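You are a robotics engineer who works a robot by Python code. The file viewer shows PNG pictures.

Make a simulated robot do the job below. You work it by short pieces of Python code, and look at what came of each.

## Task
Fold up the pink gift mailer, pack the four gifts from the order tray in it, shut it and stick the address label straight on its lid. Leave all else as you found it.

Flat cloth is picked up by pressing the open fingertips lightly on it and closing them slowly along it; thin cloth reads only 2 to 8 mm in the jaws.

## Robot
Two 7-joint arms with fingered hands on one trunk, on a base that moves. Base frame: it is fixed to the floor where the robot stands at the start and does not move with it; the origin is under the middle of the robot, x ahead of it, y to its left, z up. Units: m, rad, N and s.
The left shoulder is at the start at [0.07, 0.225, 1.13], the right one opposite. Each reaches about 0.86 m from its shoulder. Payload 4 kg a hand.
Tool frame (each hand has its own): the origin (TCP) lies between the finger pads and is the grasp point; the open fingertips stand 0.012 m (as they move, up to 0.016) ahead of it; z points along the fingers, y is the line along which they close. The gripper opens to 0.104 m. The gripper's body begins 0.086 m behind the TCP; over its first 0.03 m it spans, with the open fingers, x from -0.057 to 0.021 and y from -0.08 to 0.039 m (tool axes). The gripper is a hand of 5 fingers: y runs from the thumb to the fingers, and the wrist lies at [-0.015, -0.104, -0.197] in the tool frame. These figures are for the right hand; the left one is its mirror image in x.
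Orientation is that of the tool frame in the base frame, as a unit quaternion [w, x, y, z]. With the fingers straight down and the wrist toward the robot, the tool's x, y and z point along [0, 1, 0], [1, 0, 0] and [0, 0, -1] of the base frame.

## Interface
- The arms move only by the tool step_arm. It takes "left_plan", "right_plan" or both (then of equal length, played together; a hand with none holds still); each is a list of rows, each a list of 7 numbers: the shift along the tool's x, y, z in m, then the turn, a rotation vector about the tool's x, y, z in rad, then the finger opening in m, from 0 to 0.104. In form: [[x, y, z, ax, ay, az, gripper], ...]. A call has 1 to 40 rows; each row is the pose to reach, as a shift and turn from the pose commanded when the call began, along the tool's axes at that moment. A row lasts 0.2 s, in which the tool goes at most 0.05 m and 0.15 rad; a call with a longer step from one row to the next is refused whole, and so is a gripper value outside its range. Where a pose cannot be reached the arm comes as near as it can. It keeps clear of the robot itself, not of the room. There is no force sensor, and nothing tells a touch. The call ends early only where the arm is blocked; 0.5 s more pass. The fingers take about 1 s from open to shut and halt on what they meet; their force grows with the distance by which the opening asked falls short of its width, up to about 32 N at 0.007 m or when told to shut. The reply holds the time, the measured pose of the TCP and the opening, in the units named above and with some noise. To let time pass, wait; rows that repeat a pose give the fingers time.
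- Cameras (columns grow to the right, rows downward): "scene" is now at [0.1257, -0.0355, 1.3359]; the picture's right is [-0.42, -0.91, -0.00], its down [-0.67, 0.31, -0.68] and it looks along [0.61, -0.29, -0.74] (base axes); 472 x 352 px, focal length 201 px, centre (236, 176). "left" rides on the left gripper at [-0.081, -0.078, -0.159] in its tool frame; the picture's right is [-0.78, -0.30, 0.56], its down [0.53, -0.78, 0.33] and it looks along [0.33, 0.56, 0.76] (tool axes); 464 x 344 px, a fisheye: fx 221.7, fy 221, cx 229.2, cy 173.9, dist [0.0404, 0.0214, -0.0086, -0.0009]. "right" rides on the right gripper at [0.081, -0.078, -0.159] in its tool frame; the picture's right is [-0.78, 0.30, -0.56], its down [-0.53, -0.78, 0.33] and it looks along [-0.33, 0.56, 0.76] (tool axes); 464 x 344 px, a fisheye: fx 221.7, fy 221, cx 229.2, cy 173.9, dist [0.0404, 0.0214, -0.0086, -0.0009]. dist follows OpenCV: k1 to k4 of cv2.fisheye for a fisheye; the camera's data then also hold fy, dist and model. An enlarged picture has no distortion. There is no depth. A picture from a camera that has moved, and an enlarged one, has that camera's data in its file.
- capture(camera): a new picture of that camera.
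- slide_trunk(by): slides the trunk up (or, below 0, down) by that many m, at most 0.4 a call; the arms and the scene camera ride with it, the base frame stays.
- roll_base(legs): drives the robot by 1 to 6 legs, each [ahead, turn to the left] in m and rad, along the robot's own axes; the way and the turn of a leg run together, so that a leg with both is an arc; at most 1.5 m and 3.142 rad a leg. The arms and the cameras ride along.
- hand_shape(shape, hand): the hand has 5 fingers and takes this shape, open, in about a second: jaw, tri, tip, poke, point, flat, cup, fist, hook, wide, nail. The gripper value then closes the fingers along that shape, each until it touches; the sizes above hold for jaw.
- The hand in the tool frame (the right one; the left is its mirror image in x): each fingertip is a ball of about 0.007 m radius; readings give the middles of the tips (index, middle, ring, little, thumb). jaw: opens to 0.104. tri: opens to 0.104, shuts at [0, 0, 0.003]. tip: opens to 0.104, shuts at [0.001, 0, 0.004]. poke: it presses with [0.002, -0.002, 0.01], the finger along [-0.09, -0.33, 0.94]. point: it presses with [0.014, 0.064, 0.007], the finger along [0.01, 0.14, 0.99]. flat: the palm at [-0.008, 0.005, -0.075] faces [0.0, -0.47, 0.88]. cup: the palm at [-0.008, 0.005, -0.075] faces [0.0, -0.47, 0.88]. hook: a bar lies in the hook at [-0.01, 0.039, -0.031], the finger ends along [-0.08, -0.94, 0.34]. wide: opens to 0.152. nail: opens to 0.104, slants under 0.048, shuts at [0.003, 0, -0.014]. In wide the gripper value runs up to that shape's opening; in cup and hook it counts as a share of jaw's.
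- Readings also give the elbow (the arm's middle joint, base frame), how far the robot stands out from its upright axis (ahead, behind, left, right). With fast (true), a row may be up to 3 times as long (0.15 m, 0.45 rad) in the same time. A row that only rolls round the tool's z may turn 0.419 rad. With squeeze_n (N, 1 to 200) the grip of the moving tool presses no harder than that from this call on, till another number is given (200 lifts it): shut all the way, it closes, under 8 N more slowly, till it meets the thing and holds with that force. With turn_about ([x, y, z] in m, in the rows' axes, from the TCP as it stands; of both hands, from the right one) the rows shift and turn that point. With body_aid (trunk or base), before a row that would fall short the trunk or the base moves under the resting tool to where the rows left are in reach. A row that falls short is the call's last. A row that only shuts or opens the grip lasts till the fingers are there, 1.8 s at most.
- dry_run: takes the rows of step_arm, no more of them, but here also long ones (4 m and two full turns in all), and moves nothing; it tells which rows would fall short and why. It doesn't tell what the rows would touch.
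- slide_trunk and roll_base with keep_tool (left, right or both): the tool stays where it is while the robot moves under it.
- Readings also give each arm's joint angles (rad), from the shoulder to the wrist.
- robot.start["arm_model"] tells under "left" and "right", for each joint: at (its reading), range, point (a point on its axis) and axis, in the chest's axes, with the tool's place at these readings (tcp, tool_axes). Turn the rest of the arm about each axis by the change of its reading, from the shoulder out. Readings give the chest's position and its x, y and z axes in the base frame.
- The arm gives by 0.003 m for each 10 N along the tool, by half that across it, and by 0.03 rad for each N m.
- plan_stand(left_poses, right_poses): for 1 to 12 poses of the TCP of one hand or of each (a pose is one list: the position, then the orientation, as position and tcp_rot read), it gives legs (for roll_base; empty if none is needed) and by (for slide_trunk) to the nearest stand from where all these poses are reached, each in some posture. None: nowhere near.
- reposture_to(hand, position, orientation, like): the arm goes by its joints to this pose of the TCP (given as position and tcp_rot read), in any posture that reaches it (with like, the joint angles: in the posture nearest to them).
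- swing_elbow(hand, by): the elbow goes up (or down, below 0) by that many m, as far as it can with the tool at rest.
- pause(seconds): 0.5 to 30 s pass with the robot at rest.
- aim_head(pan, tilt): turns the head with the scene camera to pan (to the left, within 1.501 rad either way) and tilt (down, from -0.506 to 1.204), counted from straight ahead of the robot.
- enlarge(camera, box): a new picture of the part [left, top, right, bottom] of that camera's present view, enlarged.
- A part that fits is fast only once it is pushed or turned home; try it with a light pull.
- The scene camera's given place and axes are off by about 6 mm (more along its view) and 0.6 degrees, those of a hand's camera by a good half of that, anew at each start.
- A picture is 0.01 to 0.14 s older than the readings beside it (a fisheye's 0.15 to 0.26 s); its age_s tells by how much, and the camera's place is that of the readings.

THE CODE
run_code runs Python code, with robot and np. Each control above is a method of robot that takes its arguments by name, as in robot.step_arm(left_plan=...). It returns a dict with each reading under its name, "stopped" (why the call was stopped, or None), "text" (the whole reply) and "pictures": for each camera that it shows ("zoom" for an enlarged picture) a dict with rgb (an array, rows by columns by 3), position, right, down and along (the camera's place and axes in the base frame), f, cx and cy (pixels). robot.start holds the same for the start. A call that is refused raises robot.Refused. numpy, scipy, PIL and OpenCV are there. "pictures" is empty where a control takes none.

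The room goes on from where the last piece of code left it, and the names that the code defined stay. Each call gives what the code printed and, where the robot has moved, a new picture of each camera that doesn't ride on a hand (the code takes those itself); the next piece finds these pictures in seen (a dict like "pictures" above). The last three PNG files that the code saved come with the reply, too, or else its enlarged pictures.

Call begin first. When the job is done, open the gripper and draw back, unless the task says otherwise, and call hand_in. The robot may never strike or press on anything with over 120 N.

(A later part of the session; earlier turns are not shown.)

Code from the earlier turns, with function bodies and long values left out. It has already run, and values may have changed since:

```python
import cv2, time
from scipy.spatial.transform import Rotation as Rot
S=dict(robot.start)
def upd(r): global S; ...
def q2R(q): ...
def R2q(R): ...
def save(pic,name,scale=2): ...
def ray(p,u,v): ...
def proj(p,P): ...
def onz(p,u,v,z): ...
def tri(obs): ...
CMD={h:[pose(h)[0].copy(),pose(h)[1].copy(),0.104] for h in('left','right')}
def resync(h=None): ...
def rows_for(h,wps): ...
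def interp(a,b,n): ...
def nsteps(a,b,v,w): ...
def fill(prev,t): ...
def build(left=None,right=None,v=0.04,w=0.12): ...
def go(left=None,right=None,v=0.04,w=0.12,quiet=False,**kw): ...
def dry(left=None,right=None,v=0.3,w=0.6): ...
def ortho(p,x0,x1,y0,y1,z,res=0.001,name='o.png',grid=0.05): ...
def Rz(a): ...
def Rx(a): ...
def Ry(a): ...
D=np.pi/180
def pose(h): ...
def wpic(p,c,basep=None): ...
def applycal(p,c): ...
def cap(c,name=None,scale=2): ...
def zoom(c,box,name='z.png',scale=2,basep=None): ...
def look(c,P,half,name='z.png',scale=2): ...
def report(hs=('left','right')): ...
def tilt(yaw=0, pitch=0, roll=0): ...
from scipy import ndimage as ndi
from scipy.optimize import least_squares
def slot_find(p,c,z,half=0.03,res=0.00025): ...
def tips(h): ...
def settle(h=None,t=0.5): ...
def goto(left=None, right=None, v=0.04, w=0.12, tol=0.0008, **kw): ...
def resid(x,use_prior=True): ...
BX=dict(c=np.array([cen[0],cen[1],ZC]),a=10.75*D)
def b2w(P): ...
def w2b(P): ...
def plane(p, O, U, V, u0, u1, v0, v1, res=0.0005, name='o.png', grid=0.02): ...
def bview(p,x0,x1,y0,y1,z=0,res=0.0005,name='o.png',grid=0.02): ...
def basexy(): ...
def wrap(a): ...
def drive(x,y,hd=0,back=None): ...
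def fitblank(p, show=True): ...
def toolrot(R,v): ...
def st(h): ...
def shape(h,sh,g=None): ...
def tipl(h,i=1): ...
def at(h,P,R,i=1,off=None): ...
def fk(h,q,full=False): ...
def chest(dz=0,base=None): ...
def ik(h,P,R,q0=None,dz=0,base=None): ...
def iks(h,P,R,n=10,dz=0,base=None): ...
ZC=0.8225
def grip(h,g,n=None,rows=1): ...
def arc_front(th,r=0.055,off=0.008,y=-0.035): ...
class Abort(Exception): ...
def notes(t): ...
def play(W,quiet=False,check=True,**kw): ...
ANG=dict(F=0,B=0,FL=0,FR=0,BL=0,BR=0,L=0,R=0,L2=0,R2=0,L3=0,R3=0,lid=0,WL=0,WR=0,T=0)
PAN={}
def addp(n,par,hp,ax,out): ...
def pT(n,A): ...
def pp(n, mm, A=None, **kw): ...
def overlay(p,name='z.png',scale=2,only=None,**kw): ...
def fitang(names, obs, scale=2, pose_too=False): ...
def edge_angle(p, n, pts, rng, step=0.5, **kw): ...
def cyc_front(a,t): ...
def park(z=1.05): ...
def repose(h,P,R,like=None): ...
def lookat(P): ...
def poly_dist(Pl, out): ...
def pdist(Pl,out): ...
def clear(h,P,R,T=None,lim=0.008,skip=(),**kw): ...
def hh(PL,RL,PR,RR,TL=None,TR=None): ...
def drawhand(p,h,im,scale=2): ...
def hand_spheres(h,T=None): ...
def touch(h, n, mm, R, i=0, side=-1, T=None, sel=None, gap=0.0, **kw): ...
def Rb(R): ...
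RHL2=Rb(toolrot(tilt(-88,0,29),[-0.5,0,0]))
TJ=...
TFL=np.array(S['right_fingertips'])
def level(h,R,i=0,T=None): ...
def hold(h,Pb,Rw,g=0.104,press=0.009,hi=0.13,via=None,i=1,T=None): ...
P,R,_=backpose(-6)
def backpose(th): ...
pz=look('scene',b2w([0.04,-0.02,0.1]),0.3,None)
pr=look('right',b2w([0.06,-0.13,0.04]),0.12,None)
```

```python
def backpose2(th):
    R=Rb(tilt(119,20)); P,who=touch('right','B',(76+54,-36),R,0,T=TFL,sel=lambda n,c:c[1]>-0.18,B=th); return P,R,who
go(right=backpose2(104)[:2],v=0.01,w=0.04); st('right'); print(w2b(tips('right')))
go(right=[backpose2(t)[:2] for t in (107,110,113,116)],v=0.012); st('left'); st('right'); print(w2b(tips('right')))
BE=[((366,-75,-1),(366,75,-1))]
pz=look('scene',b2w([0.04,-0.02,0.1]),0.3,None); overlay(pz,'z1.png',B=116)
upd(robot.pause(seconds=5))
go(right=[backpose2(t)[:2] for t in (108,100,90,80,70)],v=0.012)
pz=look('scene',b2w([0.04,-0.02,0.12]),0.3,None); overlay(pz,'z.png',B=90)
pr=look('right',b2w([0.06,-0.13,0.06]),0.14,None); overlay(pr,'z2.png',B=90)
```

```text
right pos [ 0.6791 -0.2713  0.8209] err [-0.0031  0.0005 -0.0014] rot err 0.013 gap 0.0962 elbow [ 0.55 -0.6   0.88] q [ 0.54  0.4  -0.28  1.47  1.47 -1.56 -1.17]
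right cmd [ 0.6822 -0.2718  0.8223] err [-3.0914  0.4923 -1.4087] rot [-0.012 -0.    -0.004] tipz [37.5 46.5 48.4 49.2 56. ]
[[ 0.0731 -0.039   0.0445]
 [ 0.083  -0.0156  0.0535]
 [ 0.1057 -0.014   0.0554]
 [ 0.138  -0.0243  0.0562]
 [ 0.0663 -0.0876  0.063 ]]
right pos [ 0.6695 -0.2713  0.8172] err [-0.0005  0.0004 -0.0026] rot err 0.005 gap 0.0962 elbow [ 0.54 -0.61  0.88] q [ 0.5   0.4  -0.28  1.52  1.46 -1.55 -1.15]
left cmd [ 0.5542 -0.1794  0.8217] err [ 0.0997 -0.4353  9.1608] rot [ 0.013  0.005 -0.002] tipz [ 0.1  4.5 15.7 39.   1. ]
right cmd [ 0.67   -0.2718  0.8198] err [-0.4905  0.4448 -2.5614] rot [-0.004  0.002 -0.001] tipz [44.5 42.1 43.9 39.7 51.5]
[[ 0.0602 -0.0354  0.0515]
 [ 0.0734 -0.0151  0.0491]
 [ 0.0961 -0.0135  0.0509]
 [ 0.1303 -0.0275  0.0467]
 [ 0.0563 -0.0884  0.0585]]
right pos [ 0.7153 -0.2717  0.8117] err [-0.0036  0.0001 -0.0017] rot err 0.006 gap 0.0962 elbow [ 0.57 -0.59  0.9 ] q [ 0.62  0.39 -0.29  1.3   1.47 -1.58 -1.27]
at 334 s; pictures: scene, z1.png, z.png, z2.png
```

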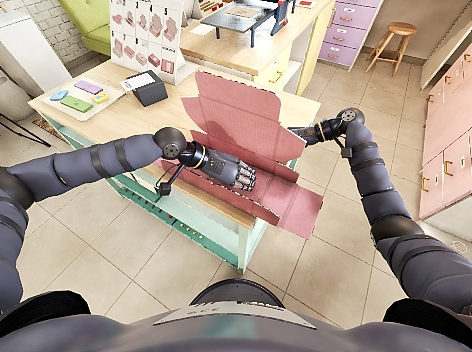

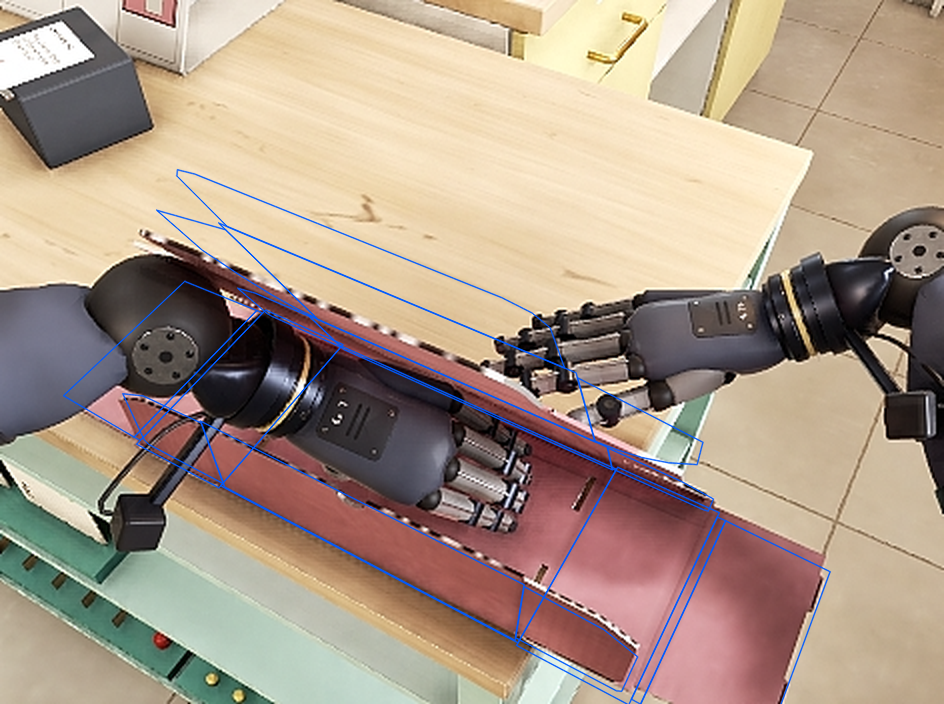

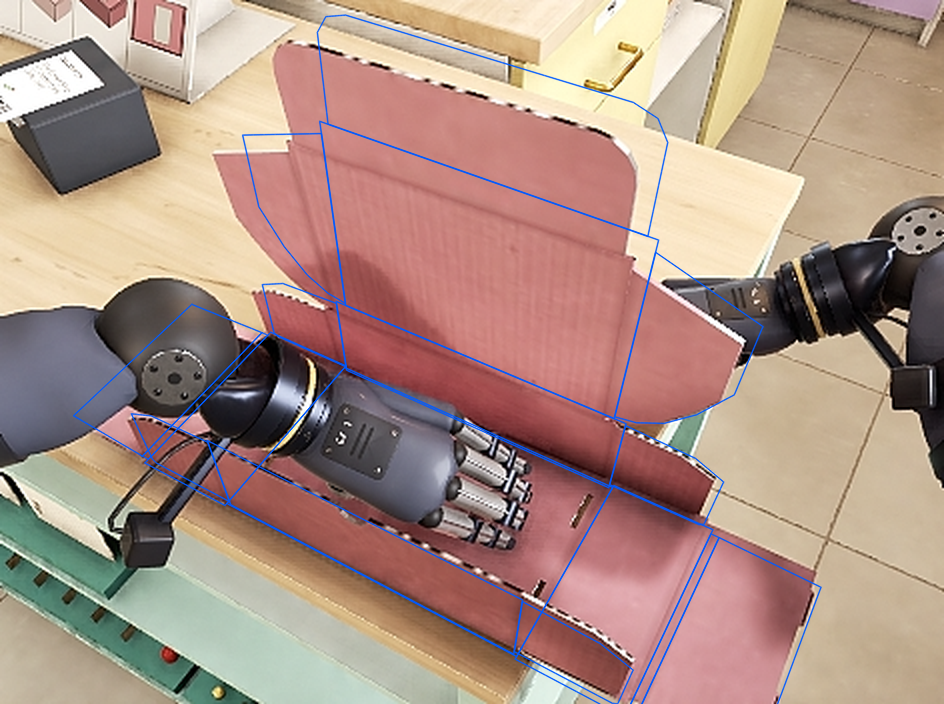

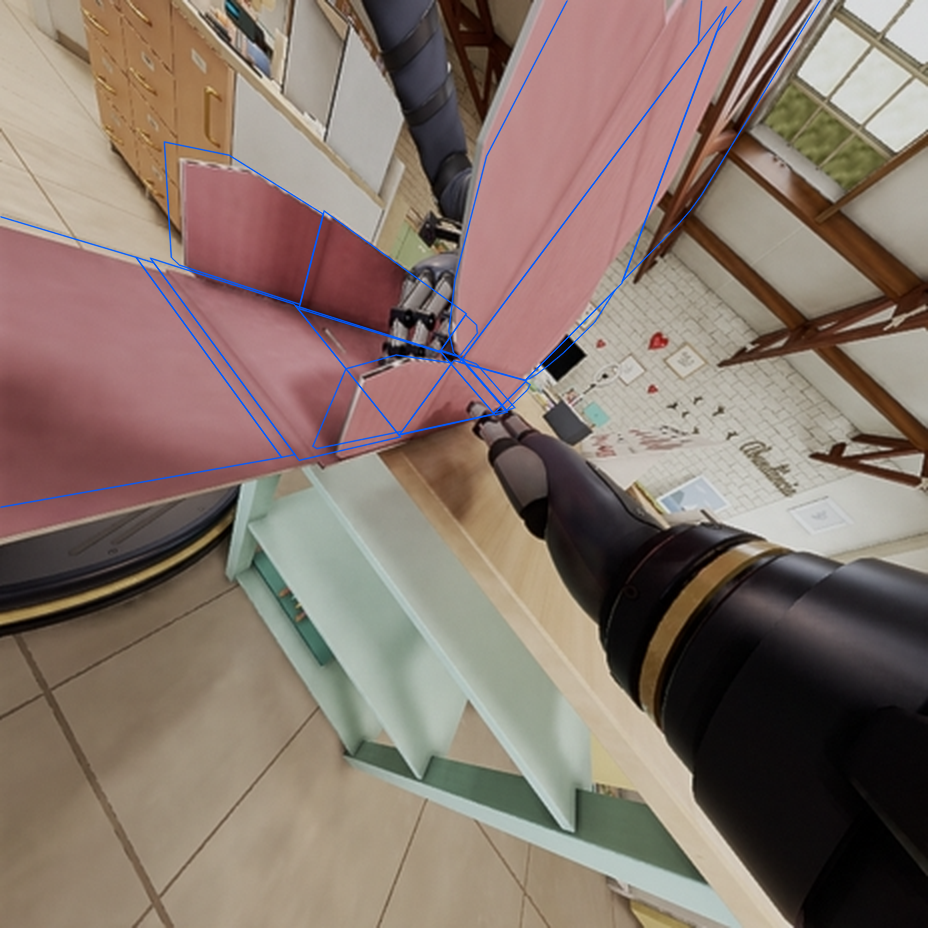

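```python
def occluders():
    Cs=[];rs=[]
    for h in('left','right'):
        C,r,nm=hand_spheres(h); P,R=pose(h); Cs.append(C@R.T+P); rs.append(r+0.004)
        Cc,A=chest(); _,_,pts=fk(h,S[h+'_joint angles'],True); pts=[A@p+Cc for p in pts]
        for a,b,rr in((pts[5],pts[3],0.058),(pts[3],pts[1],0.07)): Cs.append(np.linspace(a,b,12)); rs.append(np.full(12,rr))
    return np.vstack(Cs),np.concatenate(rs)
_look=look
def look(c,P,half,name='z.png',scale=2):
    p=_look(c,P,half,name or None,scale); p['occ']=occluders(); return p
def free_edges():
    E=[]
    for n,(par,hp,ax,out) in PAN.items():
        if n=='base': continue
        for i in range(len(out)):
            a,b=out[i]*1000,out[(i+1)%len(out)]*1000; L=np.linalg.norm(b-a)
            if L<8: continue
            crease=False
            for m,(p2,hp2,ax2,_) in PAN.items():
                if (m==n or p2==n) and all(np.linalg.norm(np.cross(x/1000-hp2,ax2)[2:])<1e-4 for x in(a,b)): crease=True
            if crease: continue
            for t in np.arange(4,L-2,7.): E.append((n,a+(b-a)*t/L+[0,0,-1],(b-a)/L))
    for sx in(-1,1):
        for sy in(-1,1):
            for t in(-10,-3,3,10):
                for w in(-2.5,2.5): E.append(('base',np.array([sx*40.4+t,sy*111.7+w,0]),np.array([1.,0,0])))
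    return E
FEDG=free_edges(); FN=np.array([e[0] for e in FEDG]); FP=np.array([e[1] for e in FEDG]); FT=np.array([e[2] for e in FEDG])
def allpts(A,Pts):
    o=np.zeros_like(Pts)
    for n in PAN:
        k=FN==n
        if k.any(): o[k]=pp(n,Pts[k],A)
    return o
def visible(p,P,A):
    o=p['position']; d=P-o; L=np.linalg.norm(d,axis=1); d=d/L[:,None]; vis=np.ones(len(P),bool)
    ob=w2b(o); db=d@Rz(BX['a'])
    for n in PAN:
        R,t=pT(n,A); ol=(ob-t)@R; dl=db@R; s=(-0.001-ol[2])/np.where(abs(dl[:,2])<1e-6,1e-6,dl[:,2]); X=ol+dl*s[:,None]
        vis&=~((s>0)&(s<L-0.006)&(pdist(X,PAN[n][3])<0.0005)&(FN!=n))
    if 'occ' in p:
        C,r=p['occ']; k=np.linalg.norm(C-o,axis=1)>r+0.015; C=C[k]-o; r=r[k]; s=d@C.T; dist2=(C**2).sum(1)[None]-s**2
        vis&=~((s>0)&(s<L[:,None])&(dist2<r[None]**2)).any(1)
    uv=proj(p,P); H,W_=p['rgb'].shape[:2]
    return vis&(d@p['along']>0.1)&(uv[:,0]>6)&(uv[:,0]<W_-7)&(uv[:,1]>6)&(uv[:,1]<H-7)
def autofit(pics,names,pose_too=True,wins=(0.010,0.006,0.004,0.003),quiet=False):
    for win in wins:
        obs=[]; P=allpts(ANG,FP); P2=allpts(ANG,FP+FT)
        for p in pics:
            g=cv2.GaussianBlur(p['rgb'].astype(np.float32),(0,0),0.7); k=np.nonzero(visible(p,P,ANG))[0]
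            if len(k)==0: continue
            uv=proj(p,P[k]); t=proj(p,P2[k])-uv; t/=np.linalg.norm(t,axis=1)[:,None]+1e-9; n=np.c_[-t[:,1],t[:,0]]
            ppm=p['f']/np.maximum(0.03,(P[k]-p['position'])@p['along']); s=np.linspace(-1,1,41)[None]*win*ppm[:,None]; e=np.maximum(0.8,0.0012*ppm)[:,None]
            def samp(ss): return np.mean([np.stack([ndi.map_coordinates(g[...,c],[uv[:,1:]+n[:,1:]*ss+t[:,1:]*o,uv[:,:1]+n[:,:1]*ss+t[:,:1]*o],order=1,mode='nearest') for c in range(3)],-1) for o in(-1.5,0,1.5)],0)
            M=np.linalg.norm(samp(s+e)-samp(s-e),axis=2); M2=M*np.exp(-0.5*np.linspace(-1,1,41)**2/0.8); j=M2.argmax(1); ar=np.arange(len(k))
            good=(M[ar,j]>18)&(j>0)&(j<40)
            obs.append((p,k[good],(uv+n*s[ar,j][:,None])[good],n[good],ppm[good]))
        c0=BX['c'].copy(); a0=BX['a']; x0=np.array([ANG[n] for n in names]+[0,0,0],float)
        def f(x):
            if pose_too: BX['c']=c0+[x[-3]/1000,x[-2]/1000,0]; BX['a']=a0+x[-1]*D
            P=allpts({**ANG,**dict(zip(names,x))},FP)
            return np.concatenate([((proj(p,P[k])-uv)*n).sum(1)/ppm*1000 for p,k,uv,n,ppm in obs]+[(x-x0)*0.05])
        s=least_squares(f,x0,loss='cauchy',f_scale=1.5,max_nfev=15); r=f(s.x); ANG.update({n:float(v) for n,v in zip(names,s.x)})
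    if not quiet: print({n:round(ANG[n],1) for n in names},BX['c'][:2],round(BX['a']/D,2),'n',len(r),'med',np.median(abs(r)).round(2))
ANG.update(B=92,lid=3,WR=1)
pz['occ']=occluders(); pr['occ']=pz['occ']
autofit([pz,pr],['F','B','lid','T','WR','R','BR']); overlay(pz); overlay(pr,'z2.png')
```

```text
{'F': 89.4, 'B': 99.0, 'lid': -3.0, 'T': -2.5, 'WR': -2.6, 'R': 0.5, 'BR': -2.7} [ 0.5638 -0.1656] 1.08 n 420 med 0.47
at 334 s; pictures: z.png, z2.png
```

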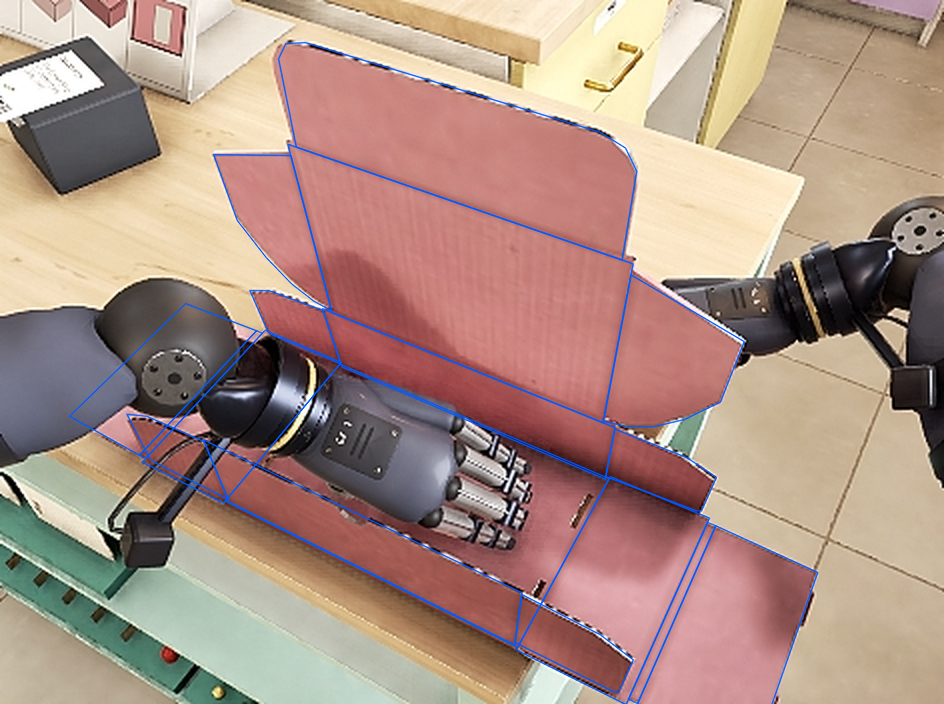

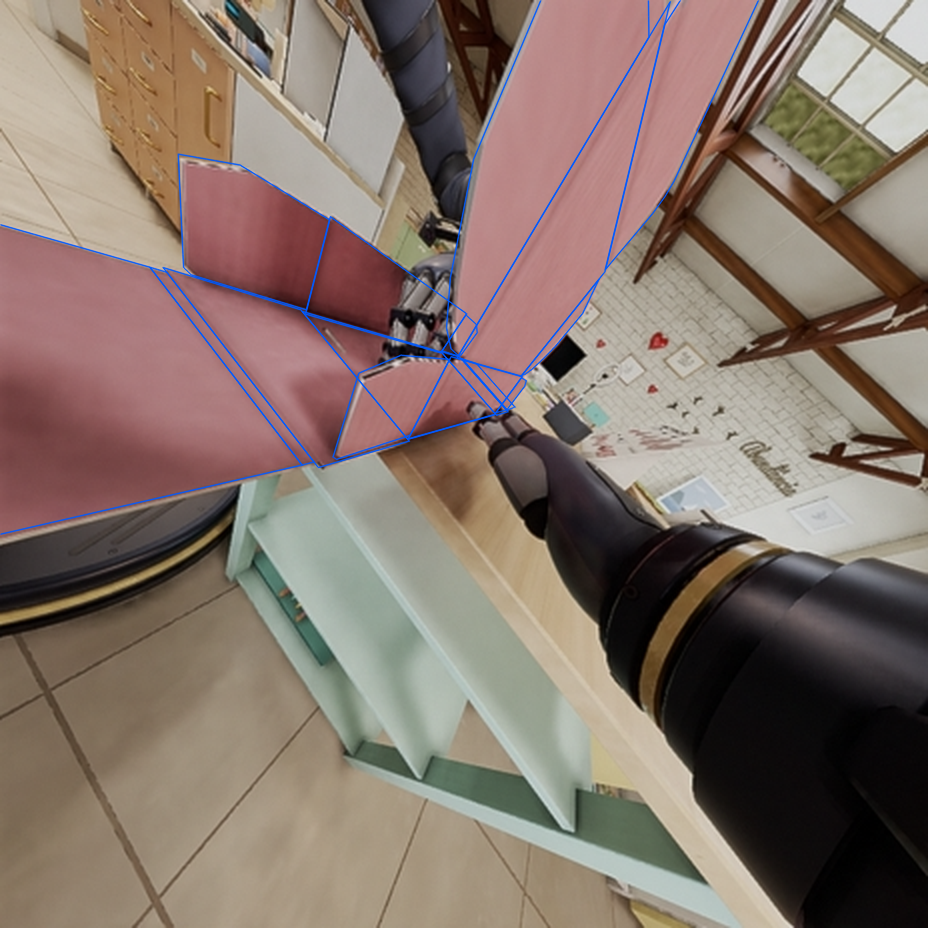

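```python
def pathcheck(h,wps,T=None,lim=0.006,**kw):
    W=build(**{h:wps},v=0.015,w=0.08)[h]; bad=[]
    o='left' if h=='right' else 'right'
    for i,(P,R,g) in enumerate(W):
        c=clear(h,P,R,T,lim,**kw); d=hh(P,R,*pose(o),TL=T) if h=='left' else hh(*pose(o),P,R,TR=T)
        if d[2]<15: c.append(d)
        if c: bad.append((i,c))
    print('path',len(W),'rows;', 'clear' if not bad else bad[:: max(1,len(bad)//6)]); return not bad
RB=Rb(tilt(55,35))
def lidback(B,l): return touch('right','lid',(76+185,-65),RB,1,side=1,T=TFL,B=B,lid=l)[0],RB
P0,_=lidback(104,0)
wps=[(CMD['right'][0]+[0.03,-0.10,0.03],Rb(tilt(100,25))),(b2w([0.10,-0.32,0.06]),Rb(tilt(80,30))),(b2w([-0.06,-0.30,0.12]),RB),(P0+[0,-0.07,0],RB),(P0,RB)]
if pathcheck('right',wps):
    goto(right=wps)
    go(right=[lidback(B,l) for B,l in((98,-3),(90,-7),(80,-12),(70,-16))],v=0.012); st('left')
    p1=look('scene',b2w([0.08,-0.02,0.12]),0.3,None); upd(robot.pause(seconds=4))
    go(right=[lidback(B,l) for B,l in((80,-12),(90,-7),(104,0))],v=0.015)
    A0=dict(ANG); ANG.update(B=70,lid=-16); autofit([p1],['B','lid','T']); overlay(p1,'z1.png'); ANG.update(A0)
    pz=look('scene',b2w([0.04,-0.02,0.12]),0.3,None); ANG.update(B=93); autofit([pz],['F','B','lid','T'],wins=(0.02,0.01,0.006,0.004)); overlay(pz)
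```

```text
path 43 rows; clear
Traceback (most recent call last):
  File "code50", line 15, in <module>
    goto(right=wps)
    ~~~~^^^^^^^^^^^
  File "code12", line 8, in goto
    ok=go(left,right,v,w,quiet=True,**kw)
  File "code4", line 48, in go
    return play(build(left,right,v,w),quiet,**kw)
  File "code31", line 11, in play
    if 'every row is in reach' not in d['text']: raise Abort('DRY: '+str(notes(d['text'])))
                                                 ^^^^^^^^^^^^^^^^^^^^^^^^^^^^^^^^^^^^^^^^^^
Abort: DRY: ['right hand would fall short: row 10, 11, 12, 13, 14, 15, 16, 17 (row 10: joint 4 at its end (1 is at the shoulder); short by 0.014 m and 0.035 rad; the last pose is in reach with the trunk moved by 0.1 m; with body_aid the robot looks for a place from which the rows are in reach)']
at 336 s; pictures: scene
```

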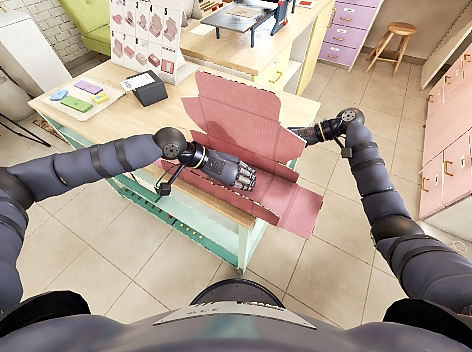

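```python
def trunk(by,keep='both'):
    kw={} if keep is None else {'keep_tool':keep}
    r=upd(robot.slide_trunk(by=by,**kw)); print(r['stopped'],notes(r['text']),S['chest position']); report()
goto(right=wps[:2])
trunk(0.10); st('left'); resync('right')
RB=Rb(tilt(60,35)); P0,_=lidback(104,0)
wps=[(b2w([-0.03,-0.30,0.12]),Rb(tilt(70,35))),(P0+[0,-0.07,0],RB),(P0,RB)]
pathcheck('right',wps); dry(right=wps,v=0.04,w=0.12)
```

```text
right pos [ 0.6687 -0.486   0.8823] err [-0.0011 -0.0023 -0.0002] rot err 0.005 gap 0.0962 elbow [ 0.39 -0.77  0.87] q [-0.23  0.58  0.53  2.07  1.65 -1.33 -0.9 ]
None [] [0.0178, -0.452, 1.2395]
left pos [ 0.5538 -0.1817  0.8303] err [-0.0003 -0.0023  0.0086] rot err 0.017 gap 0.0953 elbow [0.21 0.09 1.07] q [ 0.9   0.68 -1.44  1.78  1.44 -0.65 -1.36]
right pos [ 0.6689 -0.4856  0.882 ] err [-0.0009 -0.0019 -0.0005] rot err 0.005 gap 0.0962 elbow [ 0.36 -0.74  0.95] q [-0.27  0.45  0.45  1.88  1.6  -1.28 -1.2 ]
left cmd [ 0.5542 -0.1794  0.8217] err [-0.325  -2.2737  8.5608] rot [0.013 0.011 0.   ] tipz [-3.2  3.9 15.2 38.4  0.3]
path 23 rows; clear
every row is in reach
right fingertips at the last pose, as now bent (base frame): [[0.445, -0.394, 0.993], [0.469, -0.402, 0.994], [0.476, -0.424, 0.994], [0.471, -0.458, 0.987], [0.392, -0.401, 0.989]]
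at 345 s; pictures: scene
```

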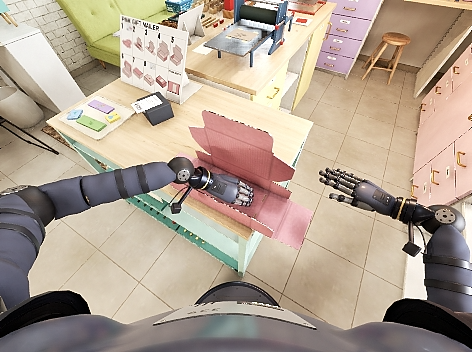

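```python
goto(right=wps)
go(right=[lidback(B,l) for B,l in((98,-3),(90,-7),(80,-12),(70,-16))],v=0.012); st('left')
p1=look('scene',b2w([0.08,-0.02,0.12]),0.3,None); upd(robot.pause(seconds=4))
go(right=[lidback(B,l) for B,l in((80,-12),(90,-7),(104,0))],v=0.015)
A0=dict(ANG); ANG.update(B=70,lid=-16); autofit([p1],['B','lid','T'],wins=(0.02,0.01,0.006,0.004)); overlay(p1,'z1.png'); ANG.update(A0)
pz=look('scene',b2w([0.04,-0.02,0.12]),0.3,None); ANG.update(B=93); autofit([pz],['F','B','lid','T'],wins=(0.02,0.01,0.006,0.004)); overlay(pz)
```

```text
right pos [ 0.5254 -0.2921  0.9161] err [-0.0001 -0.002  -0.0014] rot err 0.003 gap 0.0962 elbow [ 0.22 -0.68  0.94] q [-0.52  0.11 -0.23  2.4   0.45 -0.68 -0.47]
right pos [ 0.6614 -0.2917  0.9177] err [ 0.0001 -0.004  -0.0035] rot err 0.003 gap 0.0962 elbow [ 0.38 -0.7   0.93] q [-0.12  0.38 -0.16  2.13  0.68 -0.69 -0.3 ]
left cmd [ 0.5542 -0.1794  0.8217] err [-0.0707 -2.3977  8.5608] rot [0.013 0.011 0.   ] tipz [-3.2  3.9 15.2 38.4  0.3]
right pos [ 0.5245 -0.2944  0.9147] err [-0.001  -0.0042 -0.0028] rot err 0.007 gap 0.0962 elbow [ 0.25 -0.71  0.95] q [-0.5   0.22 -0.28  2.4   0.36 -0.63 -0.31]
{'B': 61.2, 'lid': -2.9, 'T': -2.4} [ 0.5628 -0.1666] 1.69 n 179 med 1.07
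{'F': 91.1, 'B': 65.1, 'lid': 42.2, 'T': -68.2} [ 0.5609 -0.1661] 1.25 n 140 med 0.49
at 366 s; pictures: scene, z1.png, z.png
```

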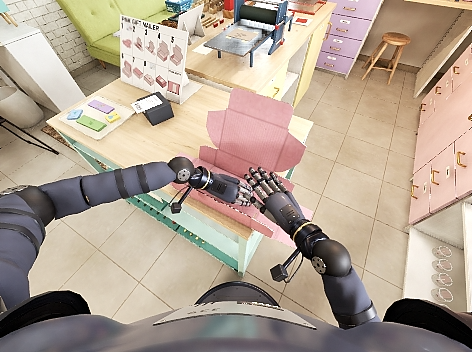

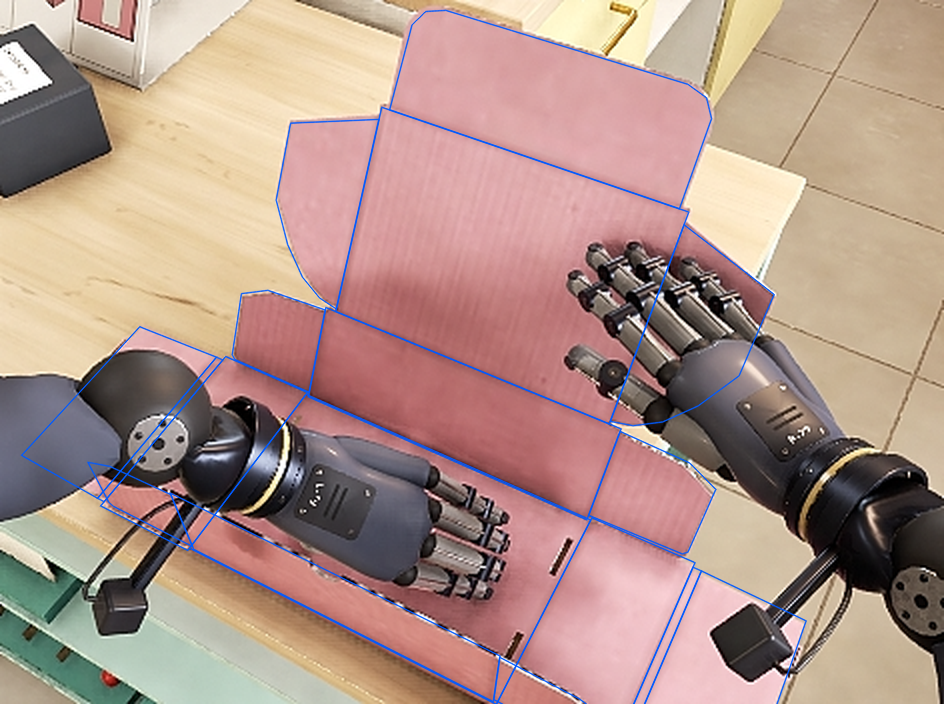

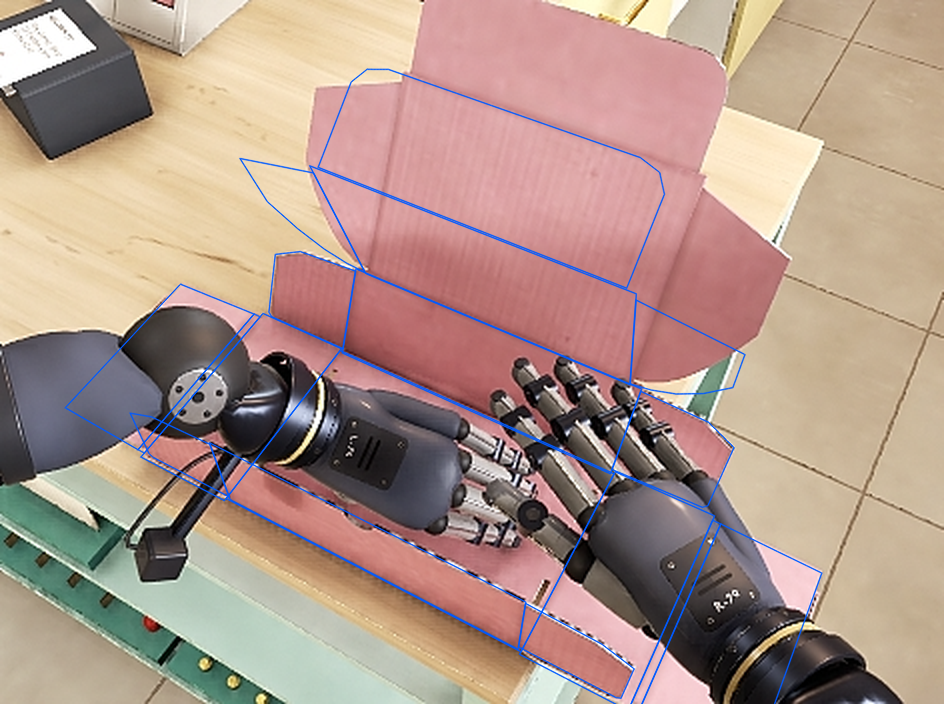

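```python
ANG.update(B=65,lid=-3,T=-2); autofit([pz],['F','B','lid','T']); overlay(pz,'z1.png')
def backpose2(th):
    R=Rb(tilt(119,20)); P,who=touch('right','B',(76+54,-36),R,0,T=TFL,sel=lambda n,c:c[1]>-0.18,B=th); return P,R,who
P,R,_=backpose2(52)
wps=[(b2w([-0.03,-0.30,0.11]),Rb(tilt(70,35))),(b2w([0.12,-0.33,0.05]),Rb(tilt(90,30))),(P+[0.03,-0.14,0.0],Rb(tilt(110,22))),(P,R)]
if pathcheck('right',wps):
    goto(right=wps)
    go(right=[backpose2(t)[:2] for t in (60,68,76,84,90)],v=0.012); upd(robot.pause(seconds=1))
    p1=look('scene',b2w([0.06,-0.02,0.12]),0.3,None); ANG['B']=92; autofit([p1],['B','lid','T'],wins=(0.02,0.01,0.006,0.004))
    go(right=[backpose2(t)[:2] for t in (80,70,60)],v=0.012); upd(robot.pause(seconds=1))
    pz=look('scene',b2w([0.06,-0.02,0.12]),0.3,None); overlay(pz)
```

```text
{'F': 90.0, 'B': 65.2, 'lid': -6.0, 'T': -5.8} [ 0.5619 -0.1659] 1.42 n 184 med 0.61
path 43 rows; clear
right pos [ 0.7386 -0.263   0.8001] err [0.001  0.0008 0.0004] rot err 0.006 gap 0.0962 elbow [ 0.58 -0.57  1.02] q [ 0.74  0.37 -0.59  0.79  1.67 -1.39 -1.68]
right pos [ 0.7008 -0.2654  0.8221] err [-0.0016 -0.0008  0.0004] rot err 0.005 gap 0.0962 elbow [ 0.57 -0.6   1.  ] q [ 0.62  0.44 -0.58  1.11  1.65 -1.34 -1.49]
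{'B': 91.6, 'lid': -2.6, 'T': -0.9} [ 0.5617 -0.1665] 1.45 n 221 med 0.58
right pos [ 0.7302 -0.2643  0.8079] err [-0.0015  0.0001  0.0016] rot err 0.006 gap 0.0962 elbow [ 0.58 -0.57  1.02] q [ 0.72  0.38 -0.58  0.87  1.66 -1.39 -1.62]
at 383 s; pictures: scene, z1.png, z.png
```

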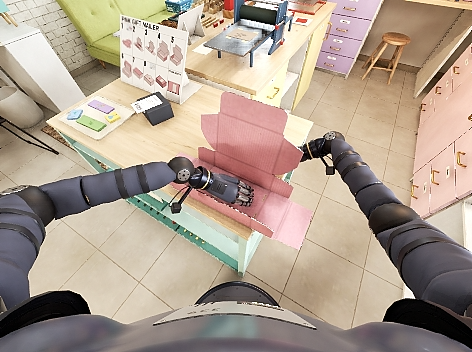

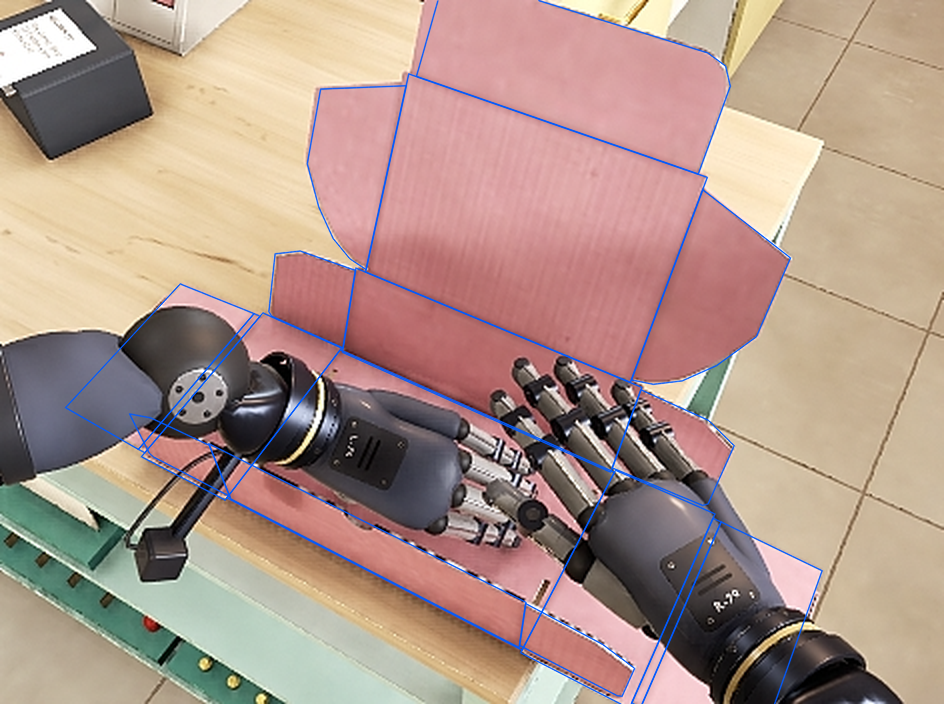

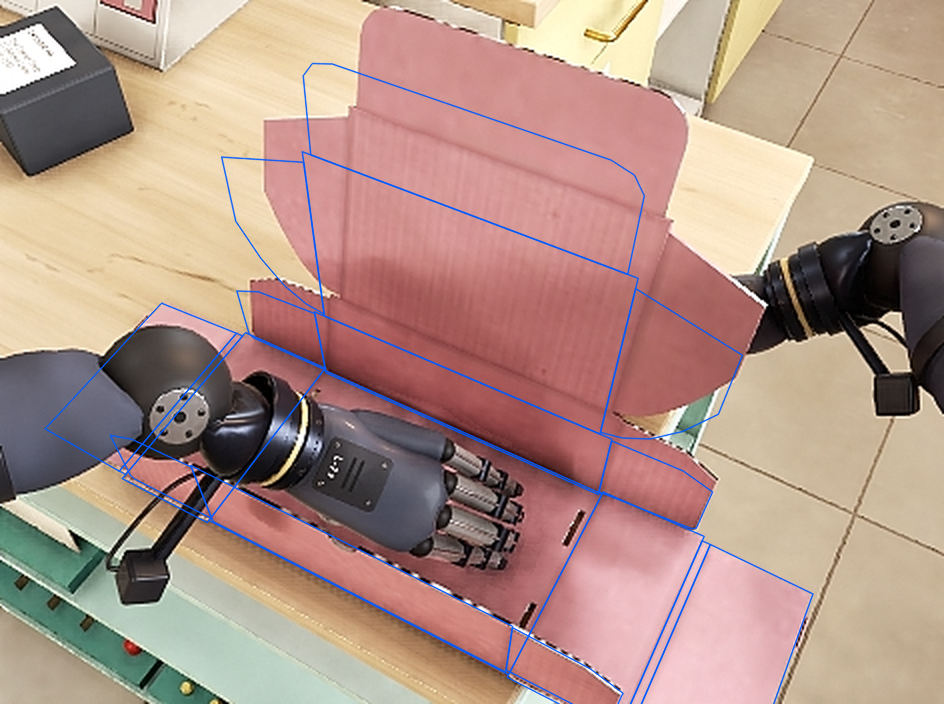

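```python
def scanfit(pics,n,rng,step=1.5,**kw):
    # coarse scan of one hinge by edge strength, then leave the best in ANG
    best=[]; Ms=[]
    for p in pics:
        g=cv2.GaussianBlur(p['rgb'].astype(np.float32),(0,0),1.2); Ms.append((cv2.Sobel(g,cv2.CV_32F,1,0),cv2.Sobel(g,cv2.CV_32F,0,1)))
    def desc(m): return m==n or (PAN[m][0] is not None and desc(PAN[m][0]))
    sel=np.array([desc(m) for m in FN])
    As=np.arange(rng[0],rng[1]+0.1,step)
    for a in As:
        A={**ANG,n:a}; P=allpts(A,FP); P2=allpts(A,FP+FT); sc=[]
        for p,(gx,gy) in zip(pics,Ms):
            k=visible(p,P,A)&sel
            if not k.any(): continue
            uv=proj(p,P[k]); t=proj(p,P2[k])-uv; t/=np.linalg.norm(t,axis=1)[:,None]+1e-9; i,j=np.round(uv[:,1]).astype(int),np.round(uv[:,0]).astype(int)
            sc+=list(np.minimum(np.linalg.norm(-gx[i,j]*t[:,1:]+gy[i,j]*t[:,:1],axis=1),120))
        best.append(np.sum(sc)/(len(sc)+4))
    ANG[n]=float(As[np.argmax(best)]); return ANG[n]
def measB(rng):
    p=look('scene',b2w([0.06,-0.02,0.12]),0.3,None); scanfit([p],'B',rng); autofit([p],['B','lid','T'],wins=(0.006,0.004)); return p
measB((65,95))
a=102
for k in range(4):
    go(right=[backpose2(t)[:2] for t in list(range(75,a,8))+[a]],v=0.012,quiet=True); upd(robot.pause(seconds=3)); print('pushed',a); measB((a-8,a+10))
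    go(right=[backpose2(t)[:2] for t in list(range(a-8,70,-8))+[70]],v=0.012,quiet=True); upd(robot.pause(seconds=1)); pz=measB((75,105))
    if ANG['B']>88.5: break
    a=int(a+min(6,max(2,(90-ANG['B'])*1.0)))
overlay(pz)
```

```text
{'B': 77.2, 'lid': -2.9, 'T': -1.3} [ 0.5614 -0.1665] 1.38 n 224 med 0.65
pushed 102
{'B': 104.6, 'lid': -2.6, 'T': -1.2} [ 0.5625 -0.1663] 1.27 n 226 med 0.49
{'B': 78.1, 'lid': -2.8, 'T': -1.5} [ 0.5616 -0.1665] 1.38 n 221 med 0.66
pushed 108
{'B': 108.9, 'lid': -1.7, 'T': -2.2} [ 0.5623 -0.1663] 1.22 n 219 med 0.55
{'B': 80.0, 'lid': -2.2, 'T': -1.4} [ 0.5616 -0.1663] 1.35 n 218 med 0.62
pushed 114
{'B': 113.2, 'lid': -2.3, 'T': -2.2} [ 0.5624 -0.1662] 1.1 n 212 med 0.62
{'B': 85.7, 'lid': -1.1, 'T': -1.0} [ 0.5615 -0.1667] 1.41 n 216 med 0.61
pushed 118
{'B': 121.5, 'lid': -0.3, 'T': -1.7} [ 0.5622 -0.1667] 1.59 n 174 med 0.49
{'B': 90.1, 'lid': -1.1, 'T': -1.1} [ 0.5616 -0.1665] 1.46 n 215 med 0.61
at 435 s; pictures: scene, z.png
```

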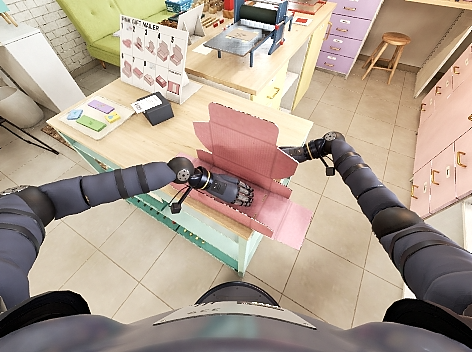

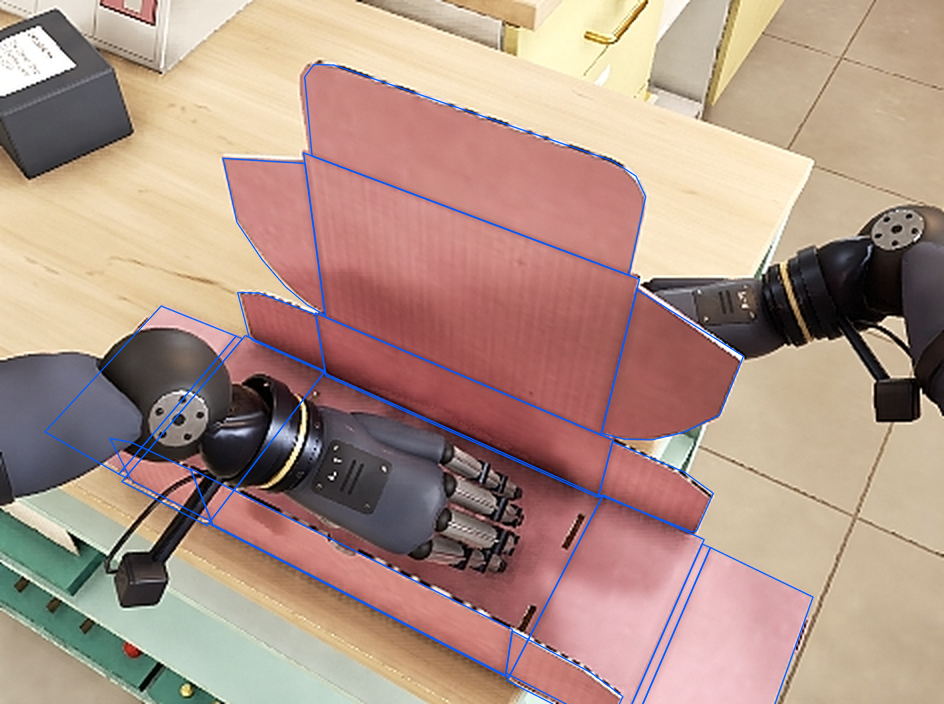

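```python
def unhold(h,hi=0.03):
    P,R=pose(h); go(**{h:(np.r_[CMD[h][0][:2],P[2]+0.006],)},v=0.006,quiet=True); resync(h)
    up=-R[:,2]*0.5+np.array([0,0,0.5]); go(**{h:(CMD[h][0]+up/up[2]*hi,)},v=0.02,quiet=True); resync(h)
goto(right=[(CMD['right'][0]+[0.02,-0.14,0.0],Rb(tilt(108,25))),(b2w([0.14,-0.34,0.05]),Rb(tilt(100,40)))])
unhold('left',0.015)
RHL3=Rb(tilt(-88,0,8))
hold('left',[-0.012,0.045],RHL3,press=0.012,hi=0.02,i=1)
shape('right','point'); grip('right',0.104); resync('right'); TP=np.array(S['right_fingertips'])
pz=look('scene',b2w([0.04,-0.04,0.08]),0.28,None); autofit([pz],['F','B','lid','T']); overlay(pz)
def earpose(h,n,phi,yaw,pit=45,r=52,z=47,T=None):
    T=TP if T is None else T; sx=-1 if n[0]=='F' else 1; sy=1 if n[1]=='L' else -1
    R=Rb(tilt(yaw,pit)); P,_=touch(h,n,(sx*(76+z),sy*(115.5+r)),R,0,T=T,sel=lambda nm,c:nm=='index_tip',**{n:phi}); return P,R
for n,yf in(('BR',lambda p:np.interp(p,[0,60],[108,90])),('FR',lambda p:np.interp(p,[0,60],[68,90]))):
    q=None
    for phi in(-10,0,20,45,70,90,105,120):
        P,R=earpose('right',n,phi,yf(phi)); q,e,er,_,_=ik('right',P,R,q); print(n,phi,clear('right',P,R,TP,0.007,**{n:max(phi,0)}),round(e,3),q.round(1))
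```

```text
right pos [ 0.7102 -0.503   0.8722] err [-0.     -0.0002 -0.0003] rot err 0.004 gap 0.0962 elbow [ 0.48 -0.79  1.02] q [ 0.    0.84 -0.01  1.33  2.23 -1.4  -1.71]
left pos [ 0.5484 -0.1203  0.8428] err [0.0005 0.0015 0.0017] rot err 0.004 gap 0.1015 elbow [0.24 0.08 1.1 ] q [ 1.03  0.63 -1.4   1.53  1.75 -1.05 -1.37]
left cmd [ 0.5479 -0.1218  0.8191] err [ 1.4608 -0.196  12.0826] rot [-0.017  0.014 -0.005] tipz [-0.7  1.6  7.  27.1 -1.1]
right point [[0.0135, 0.0638, -0.0009], [-0.0091, -0.0072, -0.0554], [-0.0254, -0.0104, -0.059], [-0.0368, -0.0107, -0.0615], [0.0189, 0.0327, -0.0264]] 0.0
right gap 0.0 [[0.014, 0.0627, -0.0004], [-0.0096, -0.007, -0.0569], [-0.0239, -0.0096, -0.0626], [-0.0365, -0.0097, -0.0671], [0.0178, 0.0302, -0.027]]
{'F': 91.0, 'B': 90.6, 'lid': -1.5, 'T': -2.3} [ 0.5614 -0.1664] 1.15 n 250 med 0.58
BR -10 [] 0.0 [ 0.3  0.6 -0.2  1.2  2.1 -1.4 -1.8]
BR 0 [('BR', 'index_tip', 0)] 0.0 [ 0.2  0.6 -0.2  1.2  2.1 -1.4 -1.8]
BR 20 [('BR', 'index_tip', 0)] 0.0 [ 0.1  0.6 -0.2  1.4  2.1 -1.2 -1.7]
BR 45 [('BR', 'index_tip', 0)] 0.0 [-0.1  0.6 -0.1  1.6  2.1 -1.  -1.7]
BR 70 [('BR', 'index_tip', 0)] 0.0 [-0.2  0.5 -0.1  1.7  2.  -0.9 -1.7]
BR 90 [('BR', 'index_tip', 0)] 0.0 [-0.2  0.5 -0.1  1.7  2.  -0.9 -1.6]
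BR 105 [('BR', 'index_tip', 0)] 0.0 [-0.2  0.5 -0.2  1.7  1.9 -0.9 -1.6]
BR 120 [('BR', 'index_tip', 0)] 0.0 [-0.1  0.5 -0.2  1.7  1.9 -0.8 -1.6]
FR -10 [] 0.0 [-0.8  0.2 -0.   2.1  1.9 -0.6 -1.9]
FR 0 [('FR', 'index_tip', 0)] 0.0 [-0.8  0.2 -0.   2.1  1.9 -0.6 -1.9]
FR 20 [('FR', 'index_tip', 0)] 0.0 [-0.7  0.4 -0.   2.   2.  -0.7 -1.8]
FR 45 [('FR', 'index_tip', 0)] 0.0 [-0.5  0.5 -0.   1.9  2.  -0.8 -1.7]
FR 70 [('FR', 'index_tip', 0)] 0.0 [-0.4  0.5 -0.1  1.8  2.  -0.9 -1.7]
FR 90 [('FR', 'index_tip', 0)] 0.0 [-0.3  0.5 -0.1  1.8  1.9 -0.8 -1.7]
FR 105 [('FR', 'index_tip', 0)] 0.0 [-0.3  0.5 -0.2  1.8  1.9 -0.8 -1.6]
FR 120 [('FR', 'index_tip', 0)] 0.0 [-0.3  0.5 -0.2  1.8  1.9 -0.8 -1.6]
at 451 s; pictures: scene, z.png
```

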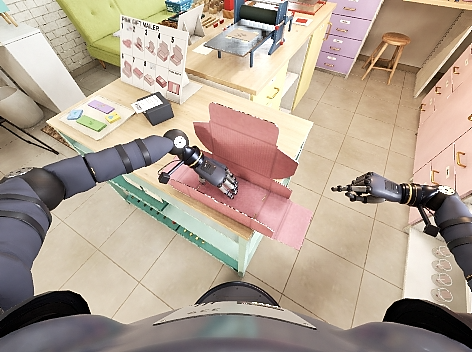

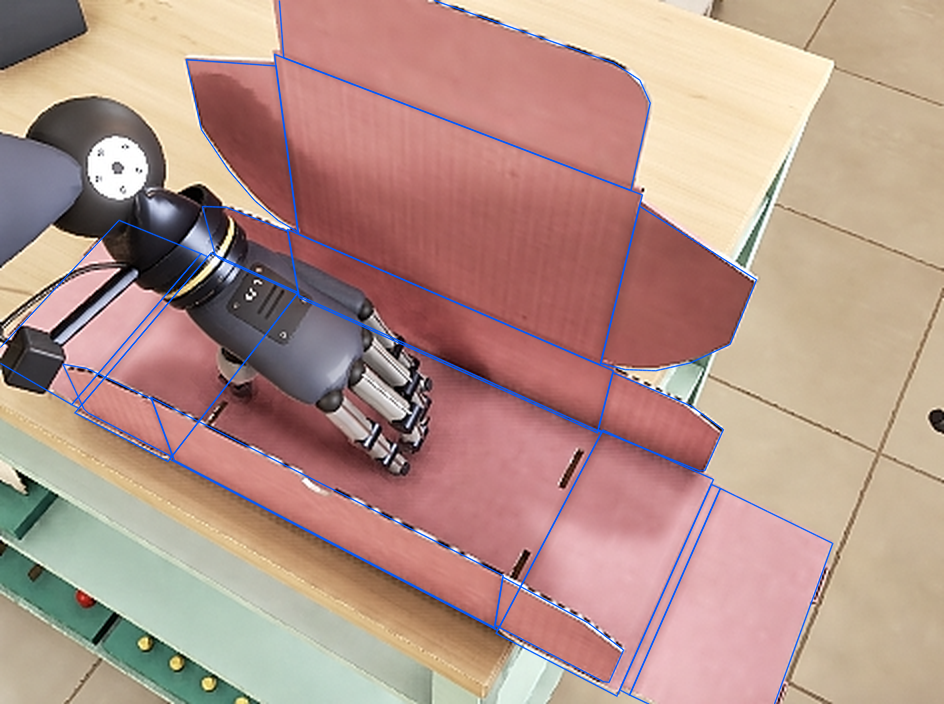

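```python
def ear(h,n,phi,**kw):
    s=1 if h=='right' else -1
    yaw=s*np.interp(phi,[0,60],[108 if n[0]=='B' else 68,90]); return earpose(h,n,phi,yaw,**{'pit':40,'z':42,'T':TPt[h],**kw})
TPt={'right':TP}
P,R=ear('right','BR',-12)
wps=[(P+[0.02,-0.06,0.0],R),(P,R)]
if pathcheck('right',wps):
    goto(right=wps)
    go(right=[ear('right','BR',t) for t in list(range(-4,112,8))+[112]],v=0.012); st('left')
    p1=look('scene',b2w([0.03,-0.11,0.04]),0.14,None); overlay(p1,'z1.png',BR=112); upd(robot.pause(seconds=4))
    go(right=[ear('right','BR',t) for t in range(104,55,-12)],v=0.012)
    pz=look('scene',b2w([0.02,-0.09,0.05]),0.18,None); pr=look('right',b2w([0.02,-0.11,0.05]),0.12,None)
    scanfit([pz],'BR',(60,110)); autofit([pz,pr],['F','B','BR','lid'],wins=(0.006,0.004)); overlay(pz); overlay(pr,'z2.png')
```

```text
path 11 rows; clear
right pos [ 0.6891 -0.3711  0.8241] err [ 0.0013 -0.0013  0.001 ] rot err 0.004 gap 0.0 elbow [ 0.5  -0.7   0.98] q [ 0.26  0.61 -0.28  1.21  2.04 -1.36 -1.71]
right pos [ 0.6074 -0.3217  0.8256] err [ 0.0047 -0.0048  0.0033] rot err 0.009 gap 0.0 elbow [ 0.41 -0.74  0.96] q [-0.12  0.58 -0.26  1.74  1.88 -0.78 -1.49]
left cmd [ 0.5479 -0.1218  0.8191] err [ 1.2685  0.0551 12.1826] rot [-0.011  0.018 -0.   ] tipz [-0.8  0.   6.4 26.9  0.1]
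right pos [ 0.6218 -0.3683  0.8245] err [ 0.0045 -0.0043  0.002 ] rot err 0.004 gap 0.0 elbow [ 0.4  -0.76  0.97] q [-0.17  0.62 -0.14  1.7   1.98 -0.9  -1.58]
{'F': 90.6, 'B': 87.0, 'BR': 86.0, 'lid': 2.4} [ 0.5621 -0.1668] 1.28 n 316 med 0.75
at 470 s; pictures: scene, z1.png, z.png, z2.png
```

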